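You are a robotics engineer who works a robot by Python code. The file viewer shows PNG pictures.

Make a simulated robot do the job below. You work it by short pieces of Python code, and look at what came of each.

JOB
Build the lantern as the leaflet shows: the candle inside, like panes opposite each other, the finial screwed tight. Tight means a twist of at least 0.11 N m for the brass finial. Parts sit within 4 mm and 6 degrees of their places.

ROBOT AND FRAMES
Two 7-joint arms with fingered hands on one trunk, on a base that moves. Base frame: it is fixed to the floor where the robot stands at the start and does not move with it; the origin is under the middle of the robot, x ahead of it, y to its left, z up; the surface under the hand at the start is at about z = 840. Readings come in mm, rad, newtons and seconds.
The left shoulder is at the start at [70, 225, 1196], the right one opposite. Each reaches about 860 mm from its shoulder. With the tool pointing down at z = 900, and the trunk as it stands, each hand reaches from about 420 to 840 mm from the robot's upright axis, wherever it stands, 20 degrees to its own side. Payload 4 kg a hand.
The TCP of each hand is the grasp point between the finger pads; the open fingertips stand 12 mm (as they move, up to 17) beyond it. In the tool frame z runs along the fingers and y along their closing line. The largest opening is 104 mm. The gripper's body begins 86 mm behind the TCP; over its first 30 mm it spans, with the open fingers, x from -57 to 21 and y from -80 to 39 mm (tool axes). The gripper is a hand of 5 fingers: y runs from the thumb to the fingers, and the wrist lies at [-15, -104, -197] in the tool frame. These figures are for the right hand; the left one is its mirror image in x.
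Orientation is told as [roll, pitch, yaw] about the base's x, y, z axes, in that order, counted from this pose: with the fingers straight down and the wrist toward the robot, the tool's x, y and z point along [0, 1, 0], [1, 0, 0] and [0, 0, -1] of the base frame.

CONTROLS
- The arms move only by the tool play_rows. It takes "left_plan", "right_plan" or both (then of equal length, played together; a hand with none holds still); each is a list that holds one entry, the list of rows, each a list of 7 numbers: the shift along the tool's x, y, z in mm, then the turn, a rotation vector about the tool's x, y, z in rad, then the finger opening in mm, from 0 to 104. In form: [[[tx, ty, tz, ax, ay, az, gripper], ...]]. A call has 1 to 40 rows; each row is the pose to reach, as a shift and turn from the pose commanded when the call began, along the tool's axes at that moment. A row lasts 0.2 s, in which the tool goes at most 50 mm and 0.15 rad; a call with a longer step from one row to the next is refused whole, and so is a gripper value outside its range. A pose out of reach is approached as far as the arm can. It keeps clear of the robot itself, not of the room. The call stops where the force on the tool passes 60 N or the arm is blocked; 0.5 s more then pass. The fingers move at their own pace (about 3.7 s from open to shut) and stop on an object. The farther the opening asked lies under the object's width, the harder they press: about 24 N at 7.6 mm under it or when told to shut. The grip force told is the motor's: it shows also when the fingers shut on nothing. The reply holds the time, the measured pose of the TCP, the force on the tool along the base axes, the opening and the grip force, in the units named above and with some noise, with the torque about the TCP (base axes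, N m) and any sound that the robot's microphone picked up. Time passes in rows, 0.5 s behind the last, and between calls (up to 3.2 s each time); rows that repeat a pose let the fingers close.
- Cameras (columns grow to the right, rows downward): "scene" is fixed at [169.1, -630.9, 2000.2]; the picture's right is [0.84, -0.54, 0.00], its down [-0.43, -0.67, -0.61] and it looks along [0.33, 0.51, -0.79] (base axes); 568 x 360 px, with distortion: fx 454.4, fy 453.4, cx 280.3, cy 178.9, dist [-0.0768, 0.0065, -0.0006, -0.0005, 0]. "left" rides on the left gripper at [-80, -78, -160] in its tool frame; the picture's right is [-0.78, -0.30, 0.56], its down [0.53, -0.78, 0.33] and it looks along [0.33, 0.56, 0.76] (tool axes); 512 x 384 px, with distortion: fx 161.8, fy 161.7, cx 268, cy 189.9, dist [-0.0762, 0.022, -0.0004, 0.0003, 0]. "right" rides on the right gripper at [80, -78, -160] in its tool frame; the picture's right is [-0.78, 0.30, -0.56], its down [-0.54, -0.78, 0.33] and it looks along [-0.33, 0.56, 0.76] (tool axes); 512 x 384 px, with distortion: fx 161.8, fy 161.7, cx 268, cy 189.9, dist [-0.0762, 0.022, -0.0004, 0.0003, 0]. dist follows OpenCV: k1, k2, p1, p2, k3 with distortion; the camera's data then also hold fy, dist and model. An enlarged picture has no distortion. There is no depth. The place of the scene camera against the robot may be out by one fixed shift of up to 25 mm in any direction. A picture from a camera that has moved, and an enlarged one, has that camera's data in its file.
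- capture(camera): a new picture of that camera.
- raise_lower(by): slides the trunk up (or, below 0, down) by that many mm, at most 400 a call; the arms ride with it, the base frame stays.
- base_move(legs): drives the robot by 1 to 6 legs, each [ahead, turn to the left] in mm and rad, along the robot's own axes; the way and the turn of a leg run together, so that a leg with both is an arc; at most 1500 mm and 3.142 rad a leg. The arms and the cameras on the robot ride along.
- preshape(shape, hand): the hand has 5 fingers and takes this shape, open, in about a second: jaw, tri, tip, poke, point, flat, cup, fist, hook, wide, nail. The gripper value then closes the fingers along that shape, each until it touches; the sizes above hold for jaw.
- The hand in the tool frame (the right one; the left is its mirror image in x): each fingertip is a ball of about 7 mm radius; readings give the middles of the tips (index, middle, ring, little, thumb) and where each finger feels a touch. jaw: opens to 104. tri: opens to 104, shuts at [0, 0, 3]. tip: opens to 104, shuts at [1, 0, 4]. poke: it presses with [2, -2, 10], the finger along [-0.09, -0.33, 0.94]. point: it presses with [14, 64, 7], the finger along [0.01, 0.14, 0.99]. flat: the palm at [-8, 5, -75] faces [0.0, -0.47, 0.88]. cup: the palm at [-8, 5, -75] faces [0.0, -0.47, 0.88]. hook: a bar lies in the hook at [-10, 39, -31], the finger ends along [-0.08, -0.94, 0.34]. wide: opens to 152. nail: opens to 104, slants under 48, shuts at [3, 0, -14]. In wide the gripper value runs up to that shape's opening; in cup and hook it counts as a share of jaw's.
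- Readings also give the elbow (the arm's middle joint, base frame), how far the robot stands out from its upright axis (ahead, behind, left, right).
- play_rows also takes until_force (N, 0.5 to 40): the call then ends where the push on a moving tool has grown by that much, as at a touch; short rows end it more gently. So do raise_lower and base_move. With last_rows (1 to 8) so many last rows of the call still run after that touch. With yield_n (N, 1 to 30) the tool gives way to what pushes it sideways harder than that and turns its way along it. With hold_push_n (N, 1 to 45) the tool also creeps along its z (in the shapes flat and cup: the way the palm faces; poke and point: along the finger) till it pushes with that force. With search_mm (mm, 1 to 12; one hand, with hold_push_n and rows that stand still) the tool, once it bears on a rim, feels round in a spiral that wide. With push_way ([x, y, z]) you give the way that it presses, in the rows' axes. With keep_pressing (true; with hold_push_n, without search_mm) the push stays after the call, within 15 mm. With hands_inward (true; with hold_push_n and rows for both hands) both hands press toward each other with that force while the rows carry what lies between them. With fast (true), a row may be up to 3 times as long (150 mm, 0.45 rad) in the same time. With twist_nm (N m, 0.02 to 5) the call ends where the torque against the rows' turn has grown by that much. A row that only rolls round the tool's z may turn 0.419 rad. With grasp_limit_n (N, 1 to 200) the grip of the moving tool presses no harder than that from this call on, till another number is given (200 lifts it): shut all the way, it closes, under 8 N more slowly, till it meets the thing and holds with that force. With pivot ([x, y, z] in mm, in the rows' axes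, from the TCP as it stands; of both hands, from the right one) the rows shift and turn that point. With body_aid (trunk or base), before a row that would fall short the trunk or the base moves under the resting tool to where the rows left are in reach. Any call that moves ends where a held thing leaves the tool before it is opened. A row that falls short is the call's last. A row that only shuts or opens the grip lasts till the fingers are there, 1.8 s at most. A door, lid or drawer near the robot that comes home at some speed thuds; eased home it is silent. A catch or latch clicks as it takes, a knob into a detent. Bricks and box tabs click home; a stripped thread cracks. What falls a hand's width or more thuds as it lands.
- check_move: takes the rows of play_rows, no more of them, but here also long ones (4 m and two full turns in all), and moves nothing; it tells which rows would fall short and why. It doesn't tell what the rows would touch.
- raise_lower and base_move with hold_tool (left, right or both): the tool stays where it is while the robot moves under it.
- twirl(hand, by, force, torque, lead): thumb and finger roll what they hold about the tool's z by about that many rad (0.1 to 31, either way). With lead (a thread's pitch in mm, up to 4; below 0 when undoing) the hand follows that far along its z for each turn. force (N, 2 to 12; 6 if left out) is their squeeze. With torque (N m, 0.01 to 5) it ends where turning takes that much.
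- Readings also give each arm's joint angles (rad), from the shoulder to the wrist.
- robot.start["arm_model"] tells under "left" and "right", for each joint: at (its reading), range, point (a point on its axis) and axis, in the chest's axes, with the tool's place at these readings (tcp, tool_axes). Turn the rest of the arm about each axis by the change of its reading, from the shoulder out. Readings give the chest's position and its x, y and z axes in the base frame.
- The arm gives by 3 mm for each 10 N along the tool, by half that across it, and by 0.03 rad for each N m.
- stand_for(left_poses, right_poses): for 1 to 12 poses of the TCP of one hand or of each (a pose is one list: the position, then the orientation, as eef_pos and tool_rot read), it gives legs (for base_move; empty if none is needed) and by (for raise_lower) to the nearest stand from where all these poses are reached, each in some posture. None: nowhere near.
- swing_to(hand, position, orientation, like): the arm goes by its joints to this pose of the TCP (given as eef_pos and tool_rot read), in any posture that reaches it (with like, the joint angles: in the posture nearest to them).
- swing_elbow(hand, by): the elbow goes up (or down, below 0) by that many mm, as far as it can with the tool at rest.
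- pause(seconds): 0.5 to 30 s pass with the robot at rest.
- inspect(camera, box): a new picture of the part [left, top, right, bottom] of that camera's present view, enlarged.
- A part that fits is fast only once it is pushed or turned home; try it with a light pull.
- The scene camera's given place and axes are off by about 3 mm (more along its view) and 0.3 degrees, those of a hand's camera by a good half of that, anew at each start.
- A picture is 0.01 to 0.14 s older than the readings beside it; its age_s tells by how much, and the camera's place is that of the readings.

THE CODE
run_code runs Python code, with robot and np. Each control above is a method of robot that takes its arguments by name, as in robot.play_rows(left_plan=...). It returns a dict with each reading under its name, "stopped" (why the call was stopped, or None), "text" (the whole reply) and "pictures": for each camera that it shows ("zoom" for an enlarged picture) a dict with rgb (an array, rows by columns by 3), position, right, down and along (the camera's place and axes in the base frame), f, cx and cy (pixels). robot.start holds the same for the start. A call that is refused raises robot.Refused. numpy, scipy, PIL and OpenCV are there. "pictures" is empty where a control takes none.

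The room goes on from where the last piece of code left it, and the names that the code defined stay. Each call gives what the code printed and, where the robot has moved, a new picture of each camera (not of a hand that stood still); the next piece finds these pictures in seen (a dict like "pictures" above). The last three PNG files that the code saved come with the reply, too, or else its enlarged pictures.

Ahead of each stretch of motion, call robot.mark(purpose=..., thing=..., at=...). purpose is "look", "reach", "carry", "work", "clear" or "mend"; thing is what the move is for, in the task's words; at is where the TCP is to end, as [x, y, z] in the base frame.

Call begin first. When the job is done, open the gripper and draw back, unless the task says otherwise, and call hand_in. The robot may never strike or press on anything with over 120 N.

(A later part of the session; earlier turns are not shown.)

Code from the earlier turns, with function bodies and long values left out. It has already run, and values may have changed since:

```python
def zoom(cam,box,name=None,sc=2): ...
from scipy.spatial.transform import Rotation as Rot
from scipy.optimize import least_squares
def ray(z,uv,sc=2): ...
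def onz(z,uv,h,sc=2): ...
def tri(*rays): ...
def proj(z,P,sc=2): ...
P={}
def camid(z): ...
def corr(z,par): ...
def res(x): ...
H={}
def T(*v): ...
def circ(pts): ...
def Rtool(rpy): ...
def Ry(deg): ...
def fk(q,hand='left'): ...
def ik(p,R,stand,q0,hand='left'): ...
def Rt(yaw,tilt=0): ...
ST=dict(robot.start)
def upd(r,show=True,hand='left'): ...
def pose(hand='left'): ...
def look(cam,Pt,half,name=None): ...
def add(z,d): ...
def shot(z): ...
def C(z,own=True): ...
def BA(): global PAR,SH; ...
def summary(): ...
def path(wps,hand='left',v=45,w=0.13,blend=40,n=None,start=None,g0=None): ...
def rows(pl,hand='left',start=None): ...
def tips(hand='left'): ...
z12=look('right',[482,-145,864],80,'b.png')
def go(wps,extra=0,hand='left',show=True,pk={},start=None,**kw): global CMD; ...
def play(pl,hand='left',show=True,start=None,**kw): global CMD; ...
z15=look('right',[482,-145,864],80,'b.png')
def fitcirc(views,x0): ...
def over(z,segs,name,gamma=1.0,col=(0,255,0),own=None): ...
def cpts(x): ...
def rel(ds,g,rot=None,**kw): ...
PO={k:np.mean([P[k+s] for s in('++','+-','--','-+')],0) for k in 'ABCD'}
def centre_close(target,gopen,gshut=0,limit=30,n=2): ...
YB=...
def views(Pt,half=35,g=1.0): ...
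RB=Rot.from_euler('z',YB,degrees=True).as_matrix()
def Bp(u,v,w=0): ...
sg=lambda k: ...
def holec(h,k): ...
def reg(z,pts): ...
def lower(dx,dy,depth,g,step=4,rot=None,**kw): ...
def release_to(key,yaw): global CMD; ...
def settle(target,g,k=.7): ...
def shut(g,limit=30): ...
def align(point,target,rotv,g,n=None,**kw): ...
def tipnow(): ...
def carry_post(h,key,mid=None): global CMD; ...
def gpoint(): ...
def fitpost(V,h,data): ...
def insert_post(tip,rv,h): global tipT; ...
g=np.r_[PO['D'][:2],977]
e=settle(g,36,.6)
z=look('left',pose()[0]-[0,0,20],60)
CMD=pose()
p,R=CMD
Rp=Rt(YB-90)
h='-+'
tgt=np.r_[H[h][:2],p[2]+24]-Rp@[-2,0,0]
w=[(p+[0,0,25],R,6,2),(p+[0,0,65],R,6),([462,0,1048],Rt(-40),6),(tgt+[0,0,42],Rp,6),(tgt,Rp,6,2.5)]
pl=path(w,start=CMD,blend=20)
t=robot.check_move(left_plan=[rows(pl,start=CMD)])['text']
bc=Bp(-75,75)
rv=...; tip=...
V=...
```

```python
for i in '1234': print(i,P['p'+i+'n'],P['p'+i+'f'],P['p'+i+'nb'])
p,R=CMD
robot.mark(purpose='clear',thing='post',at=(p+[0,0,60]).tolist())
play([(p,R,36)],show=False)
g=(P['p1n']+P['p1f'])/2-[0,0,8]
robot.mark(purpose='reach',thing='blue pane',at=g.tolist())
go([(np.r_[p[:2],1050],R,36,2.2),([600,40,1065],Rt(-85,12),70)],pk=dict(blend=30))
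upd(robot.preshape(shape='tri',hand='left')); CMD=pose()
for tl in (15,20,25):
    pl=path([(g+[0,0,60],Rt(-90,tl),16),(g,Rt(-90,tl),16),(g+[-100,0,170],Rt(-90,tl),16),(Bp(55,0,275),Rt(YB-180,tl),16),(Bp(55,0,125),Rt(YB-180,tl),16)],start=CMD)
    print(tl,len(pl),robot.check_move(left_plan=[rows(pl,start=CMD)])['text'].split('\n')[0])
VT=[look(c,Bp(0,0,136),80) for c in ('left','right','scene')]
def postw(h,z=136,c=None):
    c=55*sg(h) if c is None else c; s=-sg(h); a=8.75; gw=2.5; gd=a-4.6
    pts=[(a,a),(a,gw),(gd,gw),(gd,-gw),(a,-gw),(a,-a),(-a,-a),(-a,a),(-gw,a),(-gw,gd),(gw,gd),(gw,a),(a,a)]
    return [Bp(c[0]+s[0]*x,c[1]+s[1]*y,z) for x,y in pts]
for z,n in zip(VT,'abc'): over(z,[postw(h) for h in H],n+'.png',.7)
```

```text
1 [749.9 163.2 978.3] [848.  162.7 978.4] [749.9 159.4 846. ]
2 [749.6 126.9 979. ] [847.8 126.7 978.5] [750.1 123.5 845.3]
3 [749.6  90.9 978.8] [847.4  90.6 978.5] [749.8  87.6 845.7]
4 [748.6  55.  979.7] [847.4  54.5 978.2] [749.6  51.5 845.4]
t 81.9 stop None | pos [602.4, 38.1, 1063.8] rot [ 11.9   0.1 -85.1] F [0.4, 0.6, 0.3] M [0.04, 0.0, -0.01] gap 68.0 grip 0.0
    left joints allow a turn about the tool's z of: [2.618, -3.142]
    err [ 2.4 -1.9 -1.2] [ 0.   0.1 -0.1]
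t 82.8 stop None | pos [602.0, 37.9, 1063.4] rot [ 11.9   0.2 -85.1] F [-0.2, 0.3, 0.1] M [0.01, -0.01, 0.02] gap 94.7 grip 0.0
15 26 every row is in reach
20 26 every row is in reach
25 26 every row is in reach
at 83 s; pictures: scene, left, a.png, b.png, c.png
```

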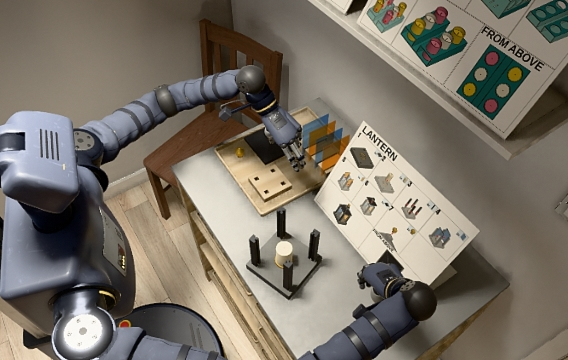

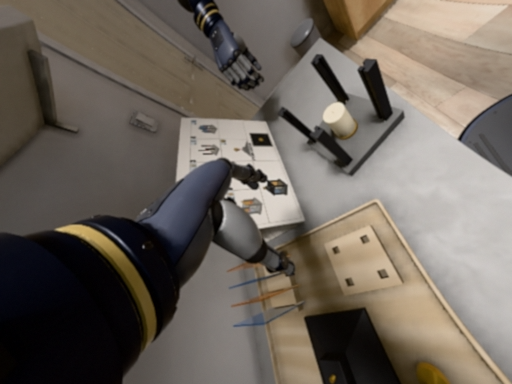

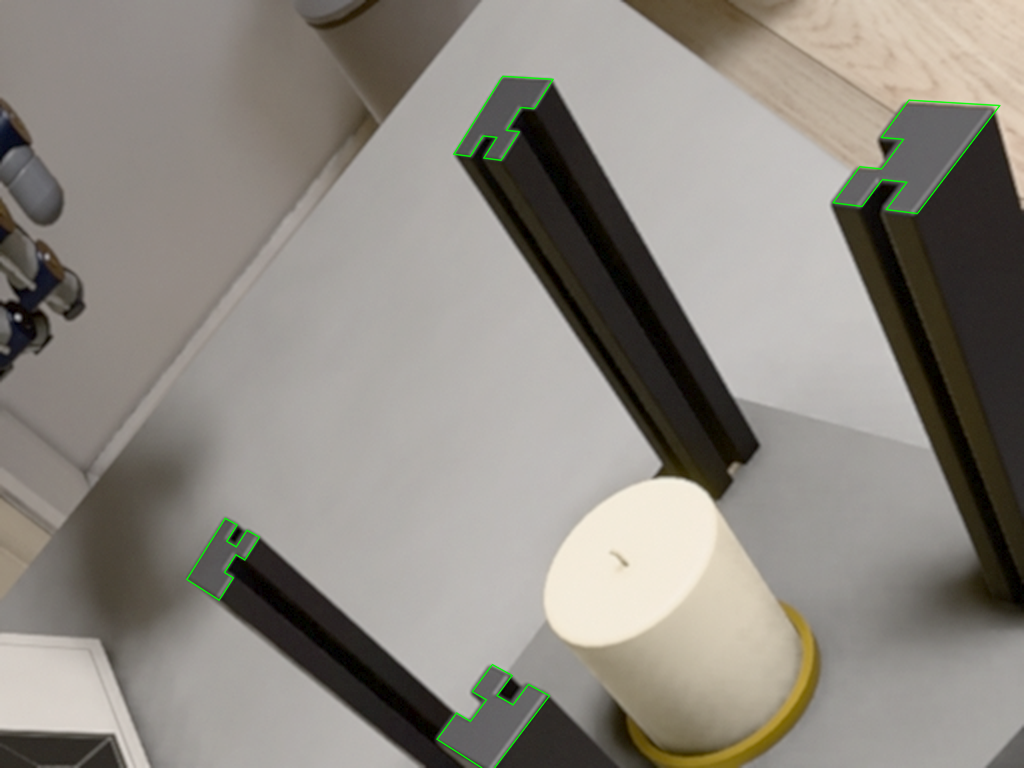

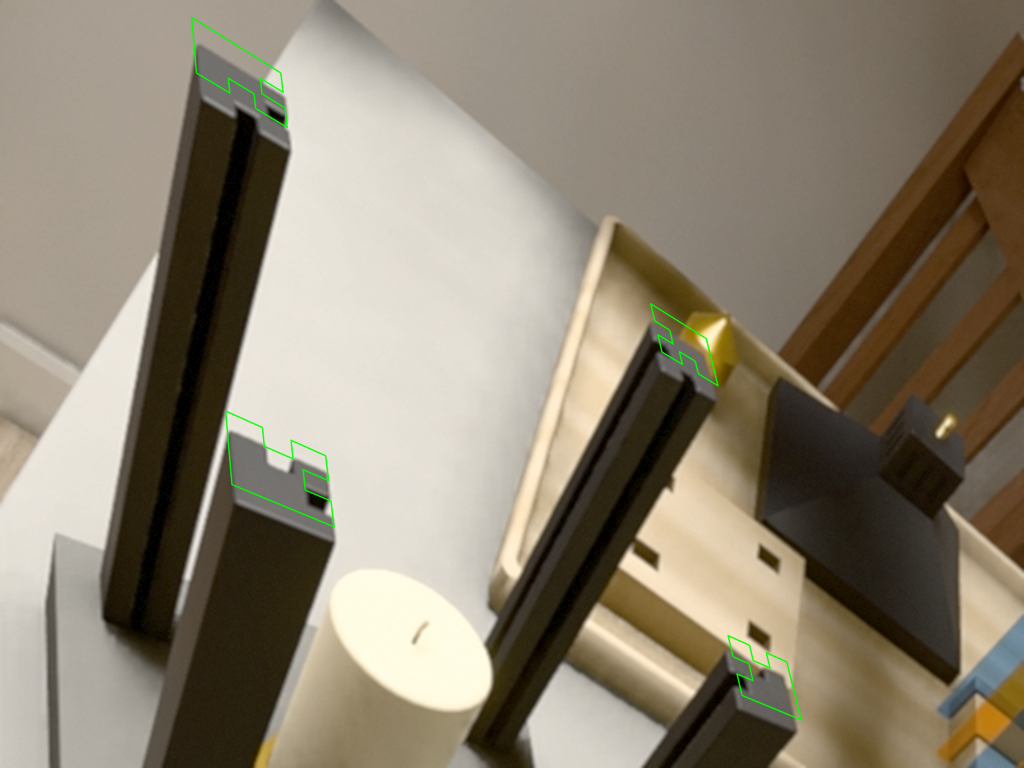

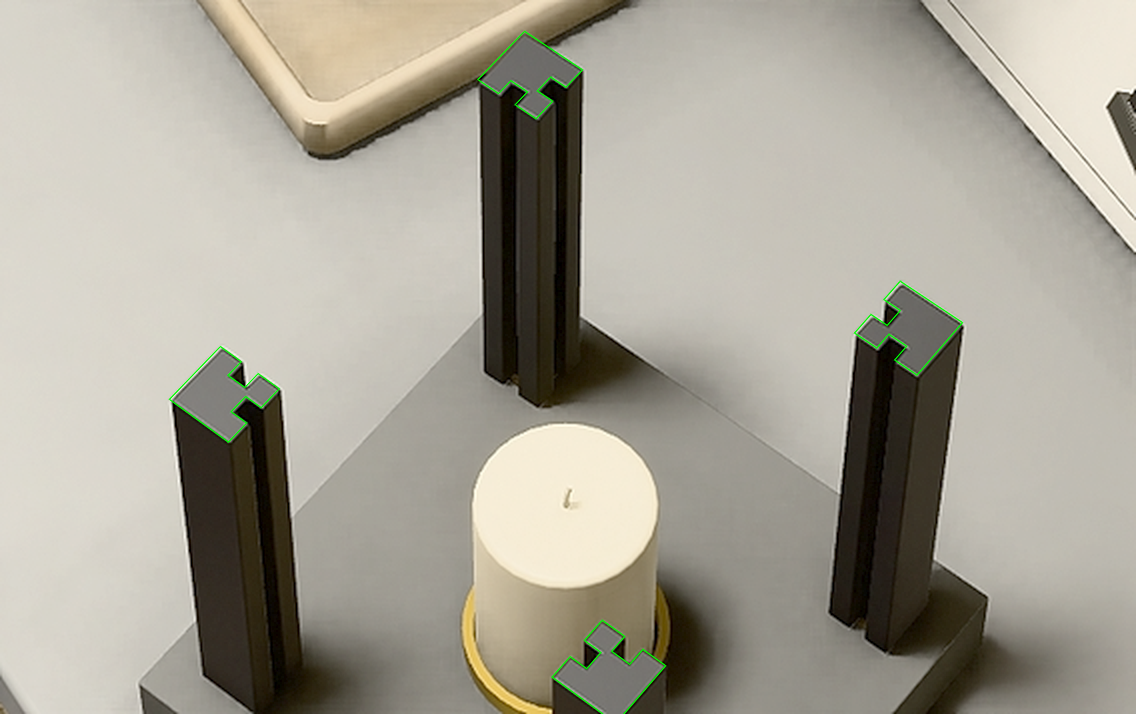

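```python
print(ST['right_eef_pos'],ST['right_tool_rot'],VT[1]['position'],ST['chest position'])
TL=20
def ptop(i): return (P[f'p{i}n']+P[f'p{i}f'])/2
g=ptop(1)-[0,1,8]
go([(g+[-25,-10,75],Rt(-90,TL),16,8),(g+[0,0,24],Rt(-90,TL),16,3.5)],extra=1); print(ST['left_fingertips'])
def panew(i):
    a,b,c=P[f'p{i}n'],P[f'p{i}f'],P[f'p{i}nb']; return [a,b,b+c-a,c,a]
z=look('left',ptop(1),70); over(z,[panew(i) for i in (1,2)],'a.png',.8)
z=look('scene',ptop(1),70); over(z,[panew(i) for i in (1,2)],'b.png',.8)
```

```text
[559.7, -384.5, 1000.0] [-0.005, -0.001, 1.305] [ 461.8 -439.4 1156.6] [1.0, 0.3, 1195.9]
t 88.1 stop None | pos [797.8, 164.3, 995.2] rot [ 19.8   0.1 -90. ] F [0.7, 0.1, -0.1] M [0.0, -0.05, 0.01] gap 16.1 grip 0.1
    left joints allow a turn about the tool's z of: [0.175, -3.491]
    err [-1.1  2.4  0.9] [0.1 0.2 0. ]
[[-8.3, 15.0, 4.3], [9.0, 14.7, 3.8], [24.7, -6.5, -54.3], [35.2, -8.7, -62.4], [0.1, -14.5, 3.7]]
at 88 s; pictures: scene, left, a.png, b.png
```

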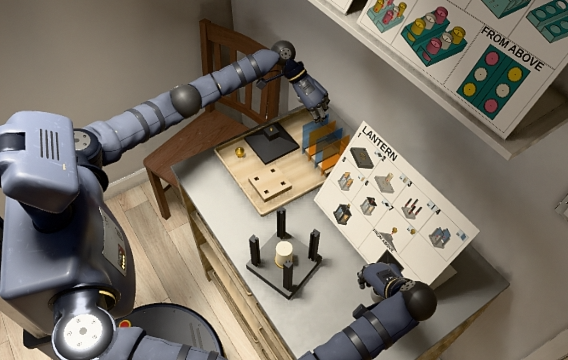

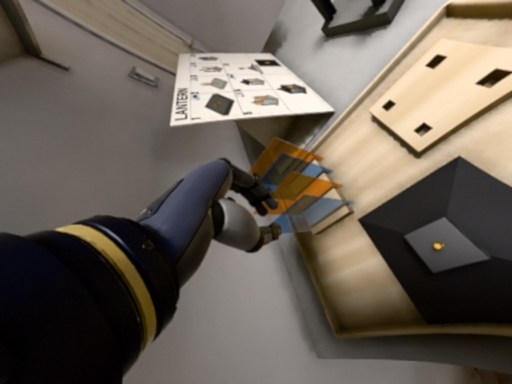

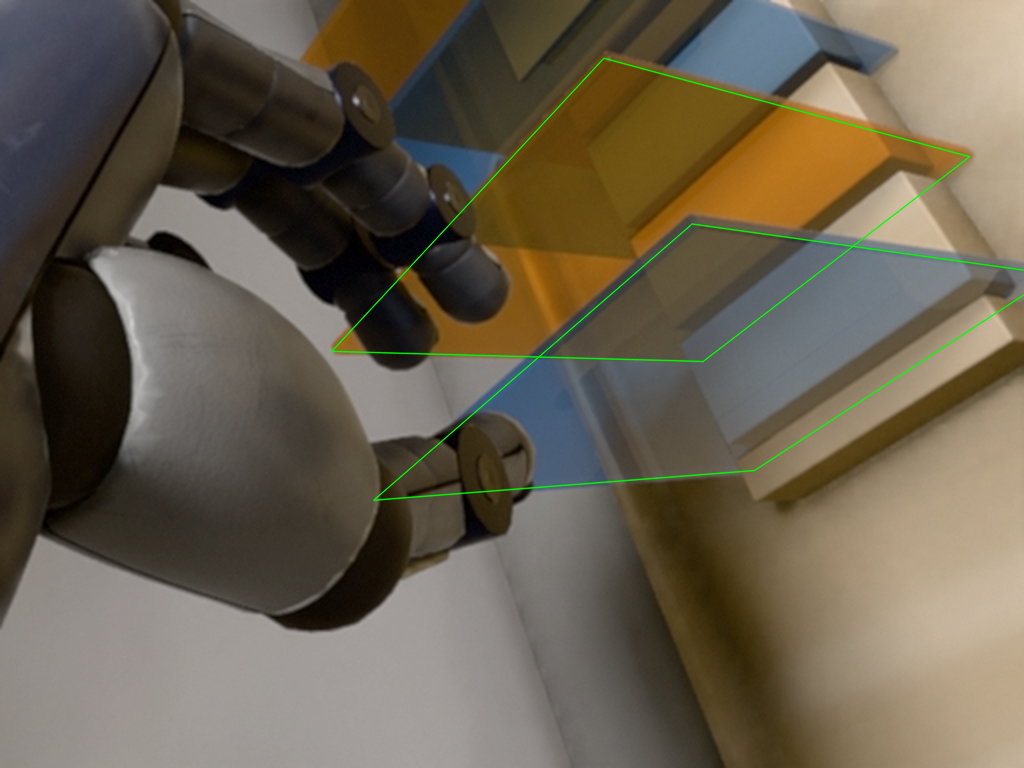

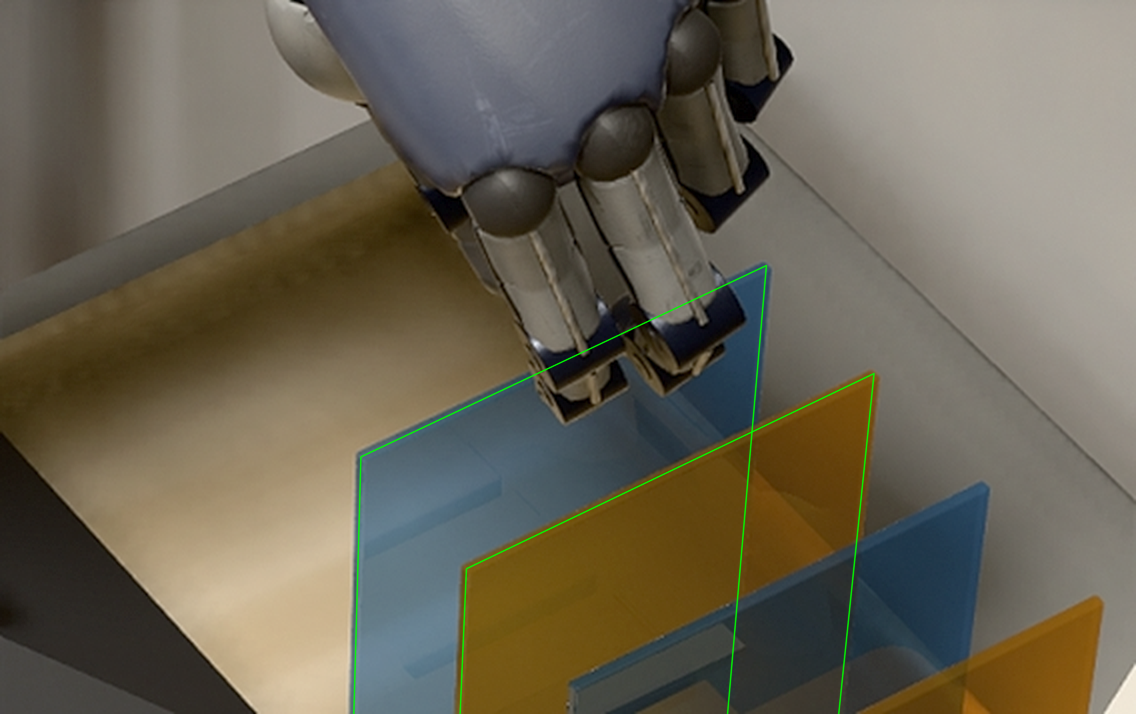

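```python
g=ptop(1)-[1.3,1,10.5]
d=(g-pose()[0])*[.6,.6,1]
go([(CMD[0]+d,CMD[1],16,1.6)]); e=pose()[0]-g; print(e)
if np.abs(e).max()<3: shut(0,14)
z=look('left',ptop(1)-[0,0,30],90); over(z,[panew(i) for i in (1,)],'a.png',.8)
z=look('scene',ptop(1)-[0,0,50],80); over(z,[panew(i) for i in (1,)],'b.png',.8)
```

```text
t 89.1 stop None | pos [796.3, 162.7, 968.0] rot [ 19.8   0.1 -90. ] F [0.1, 0.1, 0.4] M [-0.01, -0.03, 0.0] gap 16.1 grip 0.1
    left joints allow a turn about the tool's z of: [0.175, -3.491]
    err [-2.5  2.2  1.1] [0.1 0.2 0. ]
[-1.3  0.8  0.2]
t 90.9 stop None | pos [796.5, 162.6, 967.8] rot [ 19.8   0.1 -90. ] F [0.4, 0.1, -0.4] M [-0.02, 0.0, -0.06] gap 0.1 grip 14.7
    left_mean force: [-0.08, -0.23, 0.07]
    left_touch: [[-7.7, 1.6, 3.8], [8.5, 1.5, 4.6], -, -, [0.1, -2.0, 2.9]]
    right_mean force: [-0.1, -0.35, -0.18]
    left joints allow a turn about the tool's z of: [0.175, -3.491]
    err [-2.3  2.1  0.9] [0.1 0.2 0. ]
[[-7.5, 6.3, 3.6], [9.3, 6.7, 4.4], [24.7, -6.3, -63.4], [37.2, -6.9, -68.3], [-0.6, -7.4, 3.1]]
at 91 s; pictures: scene, left, a.png, b.png
```

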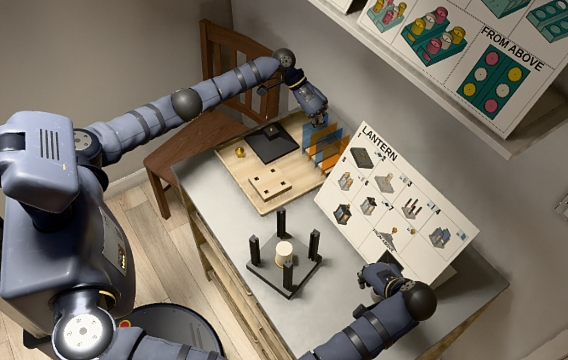

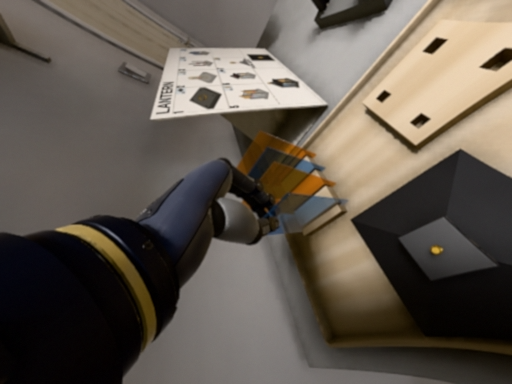

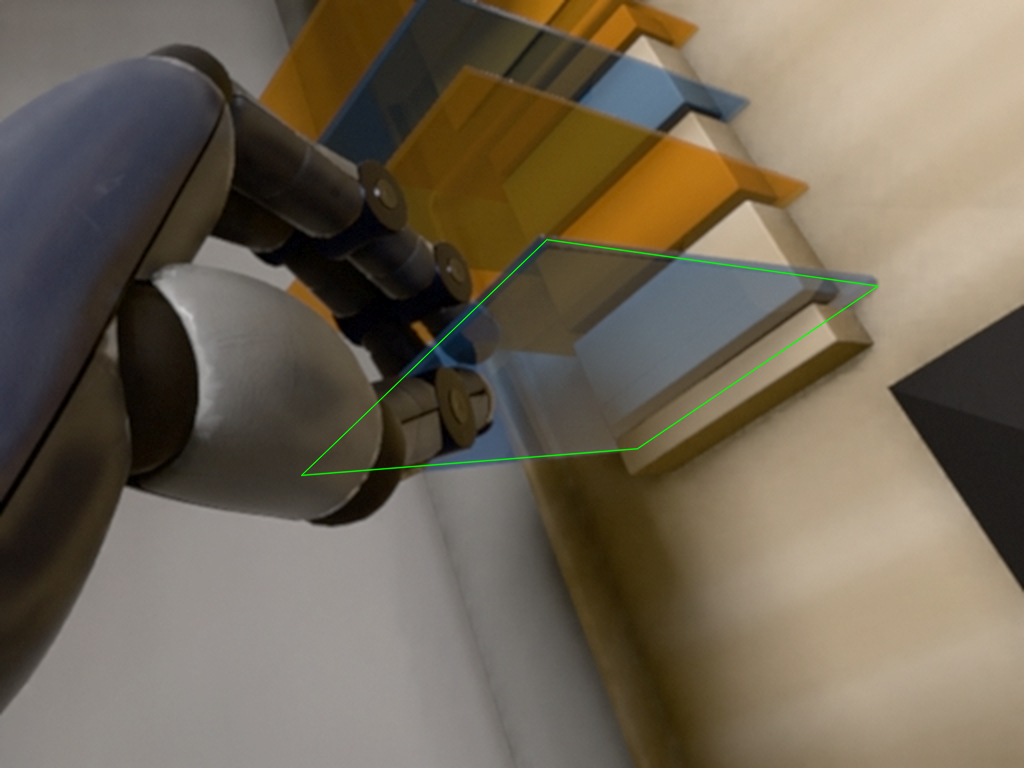

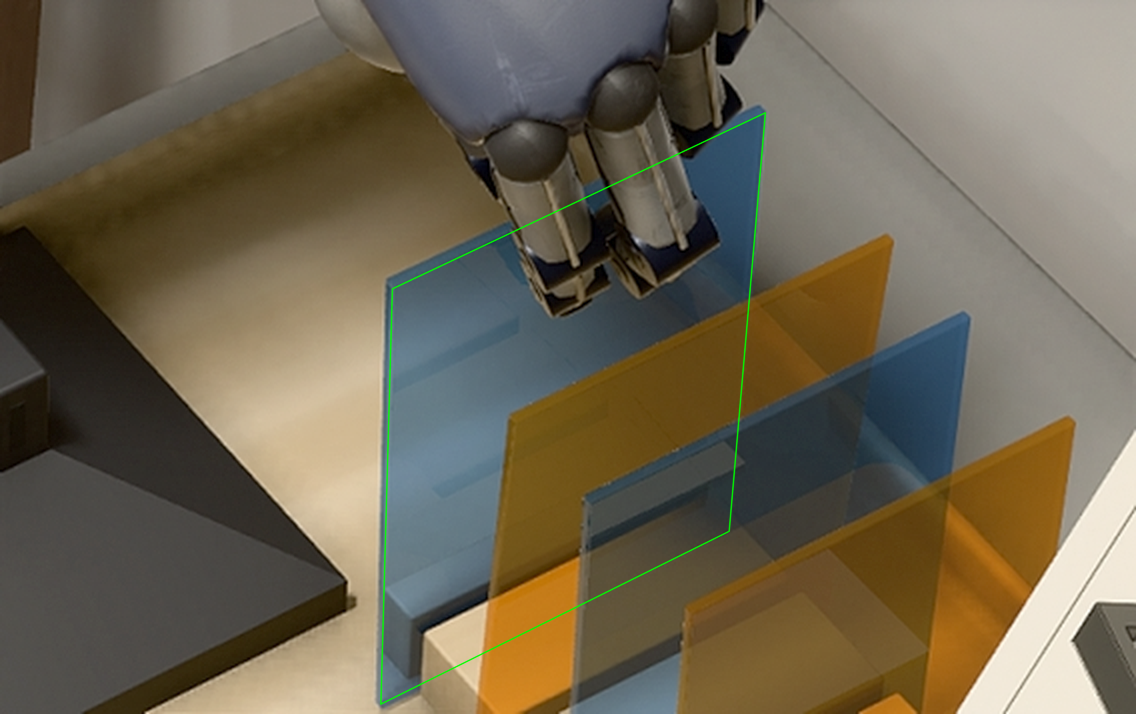

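```python
def pane_frame0(i):
    a,b,c=P[f'p{i}n'],P[f'p{i}f'],P[f'p{i}nb']
    up=(a-c)*[0,1,1]; up/=np.linalg.norm(up); ex=(b-a)*[1,1,0]; ex-=up*(ex@up); ex/=np.linalg.norm(ex)
    return (a+b)/2-up*133.3, np.stack([ex,np.cross(up,ex),up],1)
SIDE={'far':((55,0),-90),'near':((-55,0),-90),'left':((0,55),0),'right':((0,-55),0)}
def side_frame(s,z): (u,v),a=SIDE[s]; return Bp(u,v,z),RB@Rot.from_euler('z',a,degrees=True).as_matrix()
def carry_pane(i,s,thing,back=80):
    global CMD,PT
    CMD=pose(); p,R=CMD; o,F=pane_frame0(i); PT=(R.T@(o-p),R.T@F)
    o2,F2=side_frame(s,136+11); R2=F2@PT[1].T; t=o2-R2@PT[0]
    robot.mark(purpose='carry',thing=thing,at=(t-[0,0,147]).tolist())
    w=[(p+[0,0,35],R,0,2.2),(p+[-back,0,165],R,0),(t+[0,0,28],R2,0),(t,R2,0,2)]
    pl=path(w,start=CMD,blend=25,v=42,w=.12); tx=robot.check_move(left_plan=[rows(pl,start=CMD)])['text']; print(tx.split('\n')[0],t)
    if tx.startswith('every'): play(pl+[pl[-1]]); print(ST['left_fingertips'])
PW,PH,PK=49.7,133.5,1.5
def panebox(o,F):
    c=lambda x,y,z:o+F@[x*PW,y*PK,z*PH]
    return [[c(-1,y,0),c(1,y,0),c(1,y,1),c(-1,y,1),c(-1,y,0)] for y in (-1,1)]
def panenow(): p,R=pose(); return p+R@PT[0],R@PT[1]
def pviews(s,half=62,draw=False):
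    V=[look(c,side_frame(s,142)[0],half) for c in ('left','right','scene')]
    for z,n in zip(V,'abc'): over(z,panebox(*panenow())+[postw(h) for h in H] if draw else [],n+'.png',.75)
    return V
carry_pane(1,'far','blue pane')
V=pviews('far')
```

```text
every row is in reach [ 532.7 -124.9 1136.1]
t 95.5 stop None | pos [533.1, -124.9, 1136.6] rot [  19.9    1.8 -160.6] F [-0.3, -0.3, -0.6] M [0.02, -0.01, 0.01] gap 0.1 grip 13.9
    left_touch: [[-8.7, 2.1, 4.0], [9.1, 0.6, 3.3], -, -, [-0.2, -1.5, 2.8]]
    left joints allow a turn about the tool's z of: [1.396, -4.363]
    err [0.4 0.  0.5] [-0.1 -0.1  0.6]
[[-9.2, 7.2, 4.1], [9.3, 6.7, 4.4], [24.8, -4.0, -64.1], [36.6, -6.7, -70.1], [0.2, -6.6, 3.1]]
at 96 s; pictures: scene, left, a.png, b.png, c.png
```

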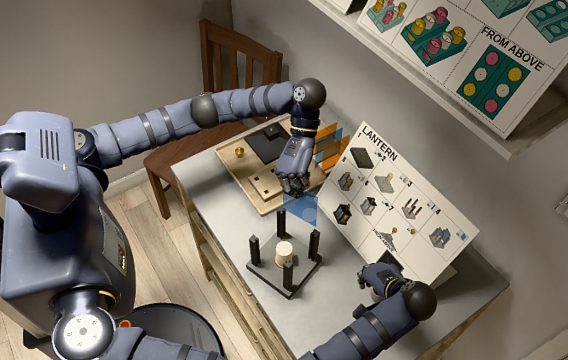

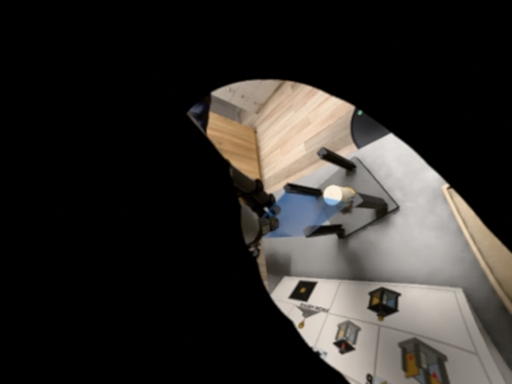

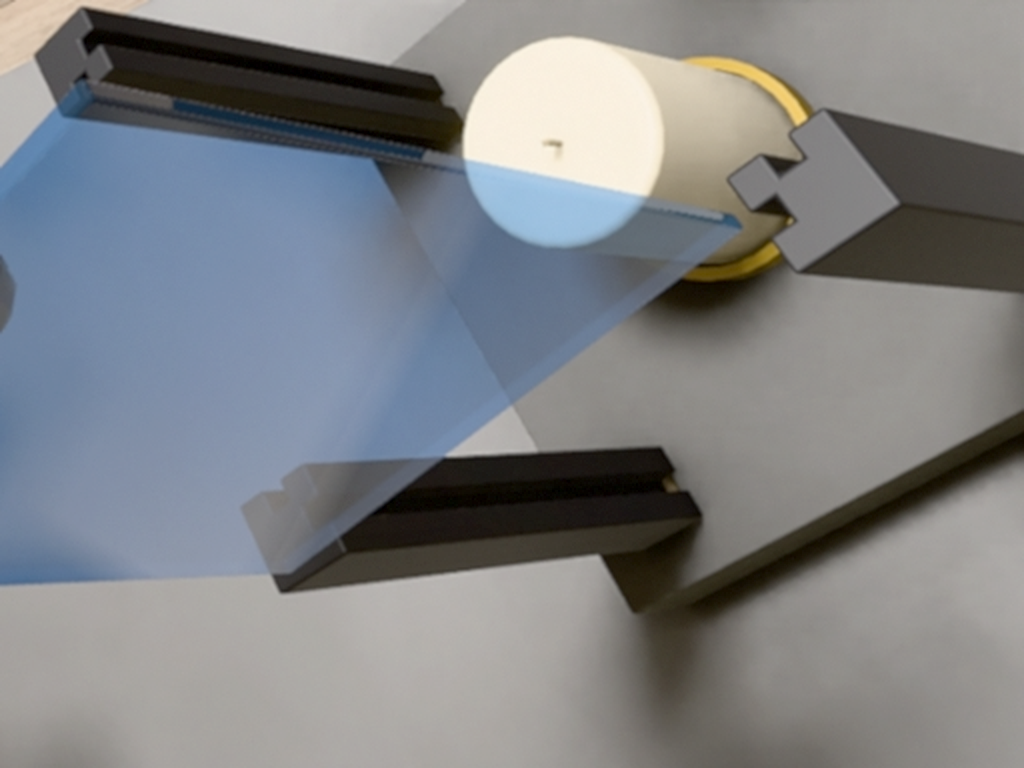

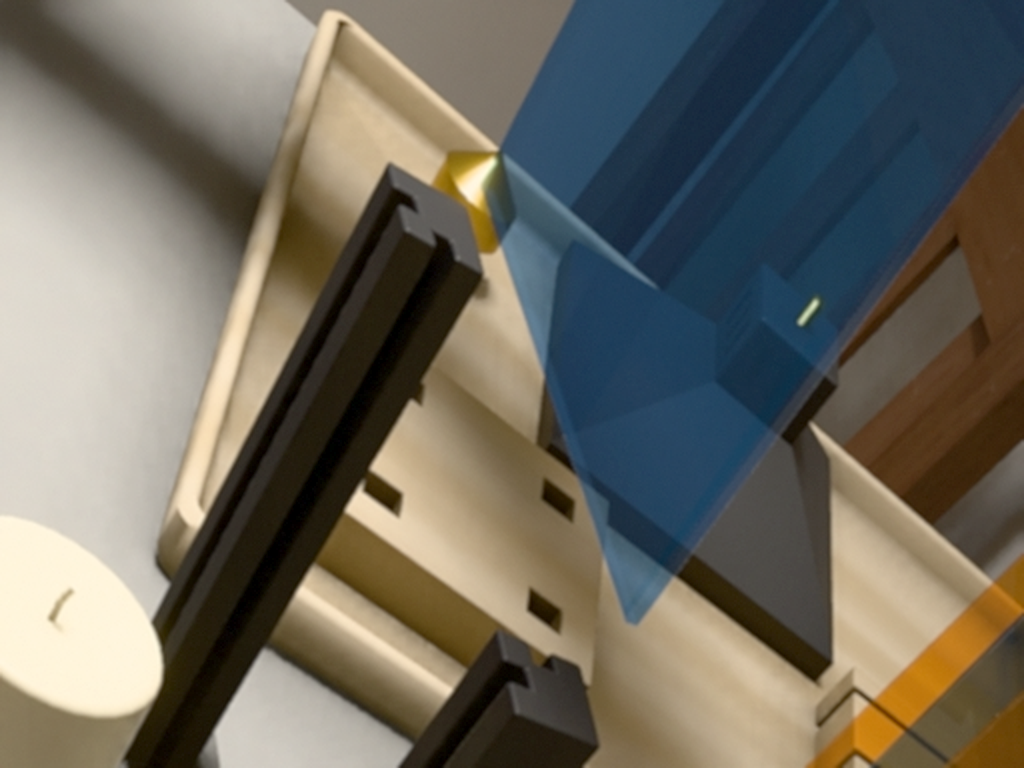

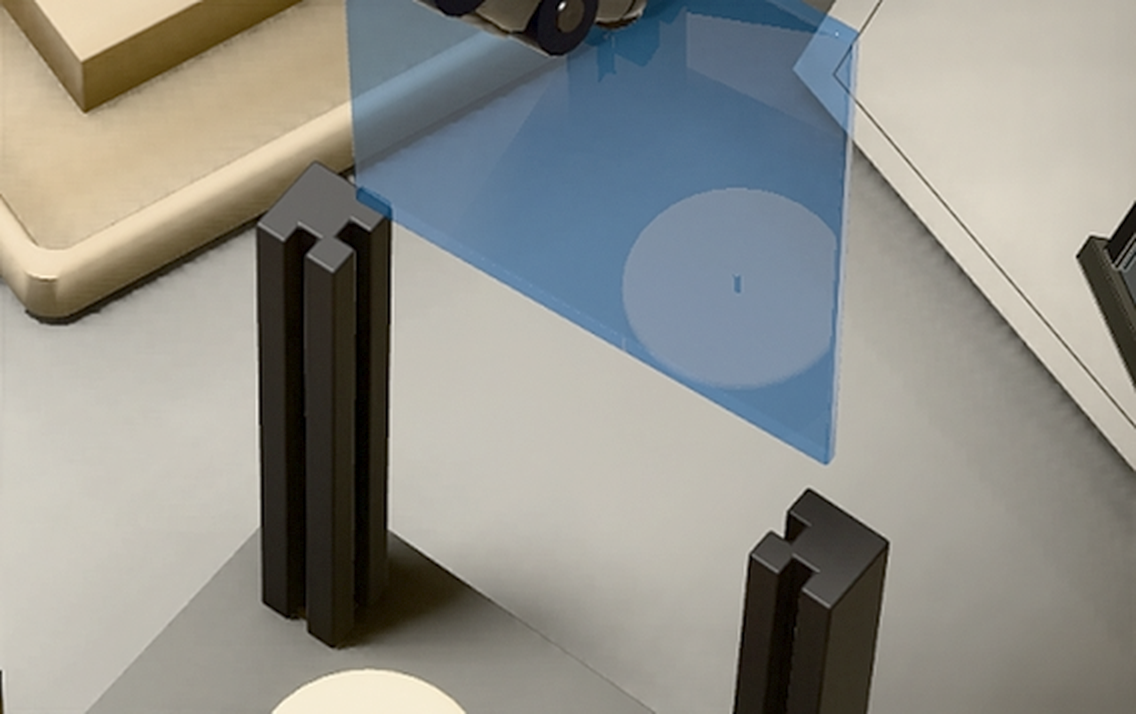

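```python
print(ST['left_joint angles'],ST['left_elbow'],V[0]['position'],ST['chest position'])
Rc=np.array(ST['chest axes']).T
print(fk(ST['left_joint angles'])[2]@Rc.T+ST['chest position'])
z=look('scene',V[0]['position'],130,'c.png')
V2=[look(c,side_frame('far',200)[0],85) for c in ('left','right','scene')]
over(V2[0],panebox(*panenow())+[postw(h) for h in H],'a.png',.75)
over(V2[1],panebox(*panenow())+[postw(h) for h in H],'b.png',.75)
```

```text
[1.484, 0.276, -0.923, 1.182, 1.909, -1.822, -1.597] [458.6, 184.3, 1179.2] [ 560.2   20.5 1261.8] [0.8, -0.9, 1194.7]
[[ 109.8  129.6 1194.8]
 [ 128.7  197.  1194.8]
 [ 227.3  197.4 1186.5]
 [ 458.5  182.1 1178.8]
 [ 518.7  114.  1223.2]
 [ 608.5  -44.  1330.1]
 [ 583.5  -68.6 1287.7]]
at 96 s; pictures: c.png, a.png, b.png
```

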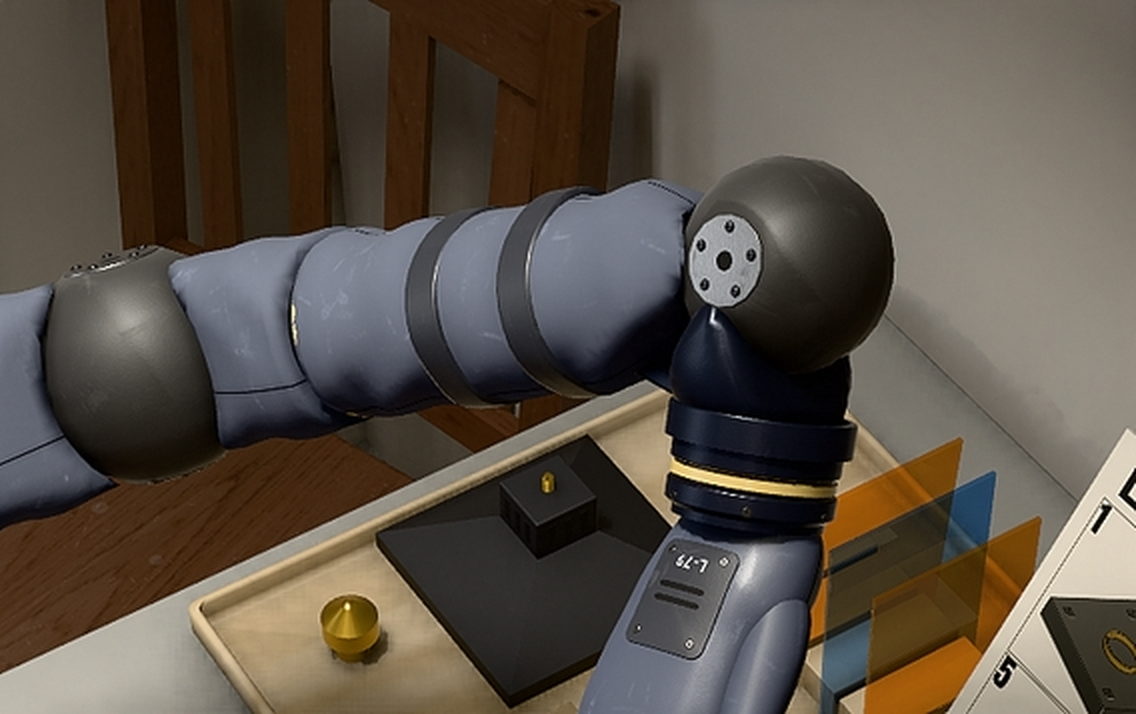

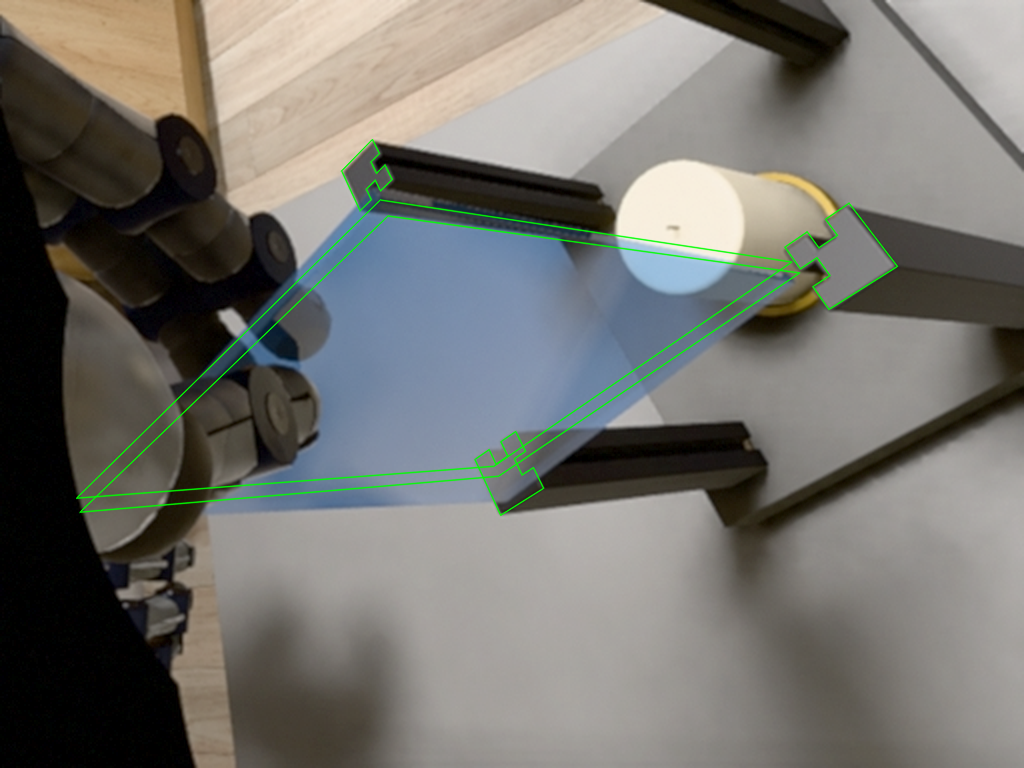

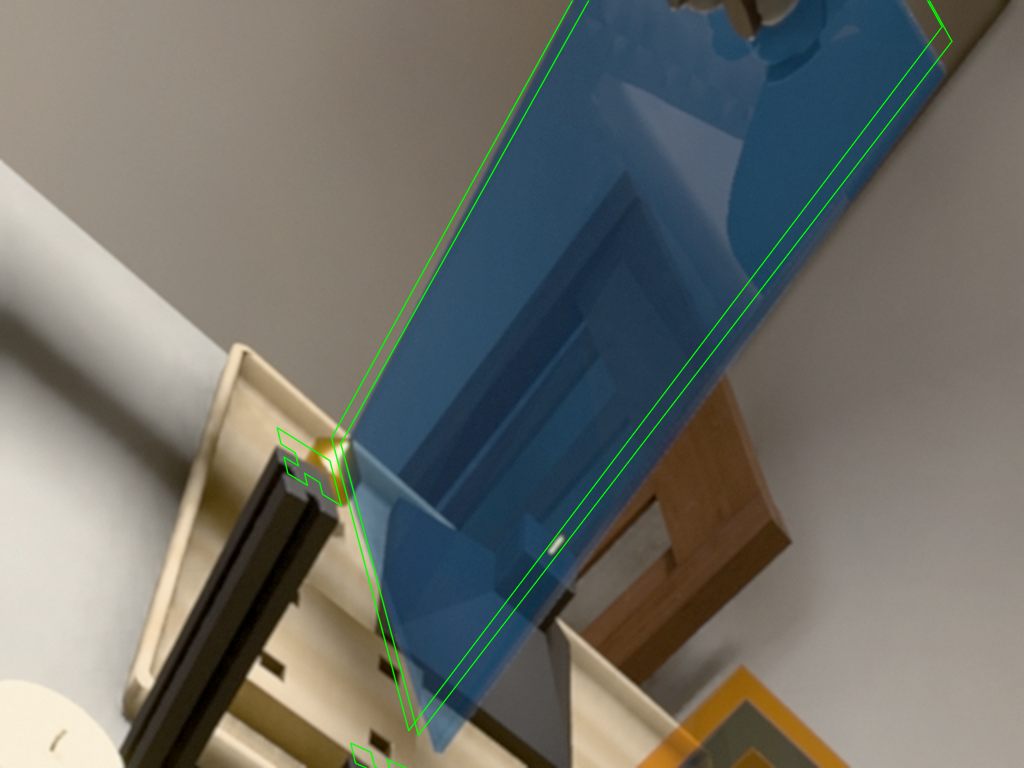

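```python
print(ST['text'].split('right_eef_pos')[1][:80])
p,R=pose('right'); print(p+R@[80,-78,-160],V2[1]['position'],(R.T@V2[1]['along']).round(4).tolist())
for z in (z12,z15,VT[1],V[1],V2[1]): print(z['position'],z['along'].tolist(),z['right'].tolist(),z['f'],z['cx'],z['cy'])
def pc(h,k,z=136): return Bp(*(55*sg(h)+8.75*sg(k)),z)
pts=[(pc(h,k),uv) for h,d in {'-+':{'-+':(197,43),'--':(201,97),'+-':(290,150),'++':(286,97)},'--':{'-+':(229,430),'--':(235,503),'+-':(334,542),'++':(327,473)},'++':{'-+':(653,322),'--':(662,371),'+-':(718,400),'++':(707,354)},'+-':{'-+':(728,649),'--':(741,708),'+-':(798,730),'++':(785,675)}}.items() for k,uv in d.items()]+[(Bp(-75,75),(55,534)),(P['stud'],(951,419)),(P['fin'],(724,319))]
X=np.array([a for a,b in pts]); U=np.array([b for a,b in pts]); c=C(VT[1])
print(proj(c,X)-U)
s=least_squares(lambda x:np.r_[((proj(corr(c,x),X)-U)/1.5).ravel(),x[:3]/10,x[3:]/.03],np.zeros(6)); print(s.x[:3],np.degrees(s.x[3:]),np.abs(s.fun).max(),corr(c,s.x)['position']-c['position'])
```

```text
: [559.7, -384.5, 999.9]
right_tool_rot: [-0.005, -0.001, 1.305]
right_contact_f
[ 461.2 -438.7 1159.4] [ 461.9 -439.4 1156.5] [-0.3344, 0.5551, 0.7616]
[ 460.8 -440.8 1158.4] [0.4709, 0.4525, -0.7574] [0.8231, 0.0836, 0.5618] 843.8 548.8 556.3
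[ 461.  -440.4 1158.2] [0.471, 0.451, -0.7582] [0.8237, 0.0828, 0.561] 831.5 547.1 553.8
[ 461.8 -439.4 1156.6] [0.4723, 0.4475, -0.7594] [0.8241, 0.0811, 0.5605] 583.4 366.2 658.6
[ 461.9 -439.4 1156.5] [0.4723, 0.4475, -0.7594] [0.8242, 0.0811, 0.5603] 832.6 253.3 791.7
[ 461.9 -439.4 1156.5] [0.4723, 0.4475, -0.7594] [0.8242, 0.0811, 0.5603] 554.6 177.4 695.8
[[ -5.8 -26.2]
 [ -5.  -24.5]
 [ -3.3 -23.1]
 [ -5.7 -24.5]
 [ -3.9 -19.5]
 [ -3.5 -18.9]
 [ -0.5 -15.7]
 [ -1.8 -17.7]
 [ -2.7 -18.6]
 [ -0.5 -19.4]
 [ -0.5 -14.8]
 [ -1.3 -16. ]
 [ -0.4 -13.8]
 [  0.6 -13.1]
 [  2.7 -10.6]
 [  1.2 -13.6]
 [ -6.8 -13.7]
 [  2.1 -13.5]
 [ -0.6 -11.2]]
[ 1.1 -0.4 -1.7] [ 0.3 -0.1 -0. ] 1.8536236907198902 [-0.  -0.3  2. ]
at 96 s; pictures: none, as the robot has not moved
```

```python
RFIX=corr(c,s.x)   # the right hand rests, so this place of its camera stays
def C2(z):
    if camid(z)=='right':
        c=dict(z); c.update({k:RFIX[k] for k in ('position','right','down','along')}); return c
    return C(z)
def reg2(z,d):
    c=C2(z); pts=[(pc(h,k),uv) for h,dd in d.items() for k,uv in dd.items()]
    if not pts: return c
    X=np.array([a for a,b in pts]); U=np.array([b for a,b in pts])
    s=least_squares(lambda x: np.r_[((proj(corr(c,x),X)-U)/2).ravel(),x[:3]/1.,x[3:]/.003],np.zeros(6),x_scale=[1,1,1,.002,.002,.002])
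    print('  reg',camid(z),(proj(c,X)-U).mean(0),'res',np.abs(s.fun[:-6]).max().round(1)*2)
    return corr(c,s.x)
def fitpane(cs,data,s):
    o0,F0=panenow(); gp=gpoint()
    def mk(x): return o0+x[:3],Rot.from_rotvec(x[3:6]).as_matrix()@F0
    def f(x):
        o,F=mk(x); r=[]
        cn=lambda k:o+F@[k[0]*x[6],k[1]*PK,k[2]*x[7]]
        for c,d in zip(cs,data):
            for it in d:
                if len(it)==2: r+=list((proj(c,cn(it[0]))-it[1])/2)
                else:
                    a,b=proj(c,cn(it[0])),proj(c,cn(it[1])); t=(b-a)/np.linalg.norm(b-a); q=np.array(it[2])-a; r.append((t[0]*q[1]-t[1]*q[0])/2)
        r+=[F[:,1]@(gp-o)/.8,(x[6]-PW)/.4,(x[7]-PH)/1]
        return np.array(r)
    so=least_squares(f,np.r_[np.zeros(6),PW,PH],loss='soft_l1'); o,F=mk(so.x); o2,F2=side_frame(s,136)
    rv=Rot.from_matrix(F@F2.T).as_rotvec()
    print('off (along,across,up)',F2.T@(o-o2),'rot',np.degrees(F2.T@rv),'dims',so.x[6:],'res',so.fun*2)
    return o,F,rv
cs=[reg2(V[0],{'++':{'-+':(828,108),'++':(904,204),'+-':(799,273),'--':(726,180)},'+-':{'+-':(283,593),'++':(349,551),'--':(241,503)},'--':{'--':(82,7),'+-':(35,55)}}),
    reg2(V[1],{'++':{'-+':(389,163),'+-':(484,274)},'+-':{'-+':(498,629),'+-':(598,746),'--':(517,715)}}),
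    reg2(V[2],{'++':{'-+':(256,223),'++':(317,161),'--':(331,273)},'+-':{'++':(808,488),'+-':(889,543),'--':(828,609),'-+':(749,553)}})]
o,F,rv=fitpane(cs,[[((-1,-1,1),(82,80)),((-1,1,0),(743,228)),((1,1,0),(291,574)),((1,1,0),(1,1,1),(0,584))],
 [((1,-1,0),(626,621)),((1,1,0),(638,626)),((-1,-1,0),(-1,-1,1),(577,0)),((-1,-1,0),(-1,-1,1),(503,150)),((-1,-1,0),(1,-1,0),(522,300))],
 [((-1,-1,0),(357,198)),((1,-1,0),(827,465)),((1,1,0),(835,456)),((-1,-1,0),(-1,-1,1),(346,0)),((1,1,1),(858,33))]],'far')
for z,c,n in zip(V,cs,'abc'): over(z,panebox(o,F)+[postw(h) for h in H],n+'.png',.75,own=c)
```

```text
reg left [-4.1 10. ] res 42.0
  reg right [1.  0.2] res 2.2
  reg scene [-2.  -3.1] res 1.8
off (along,across,up) [ 1.   5.6 12.6] rot [ 2.1 -0.4  4.3] dims [ 49.  130.6] res [ -0.3  -0.4   7.4   1.4  -4.4 -12.6 -11.5   0.3   1.1   2.3   1.    0.2   3.5  -2.2   0.2   0.8  -1.2  -1.3   0.   -4.9  -1.6   4.6  -0.1  -1.8  -3.3  -5.7]
at 96 s; pictures: a.png, b.png, c.png
```

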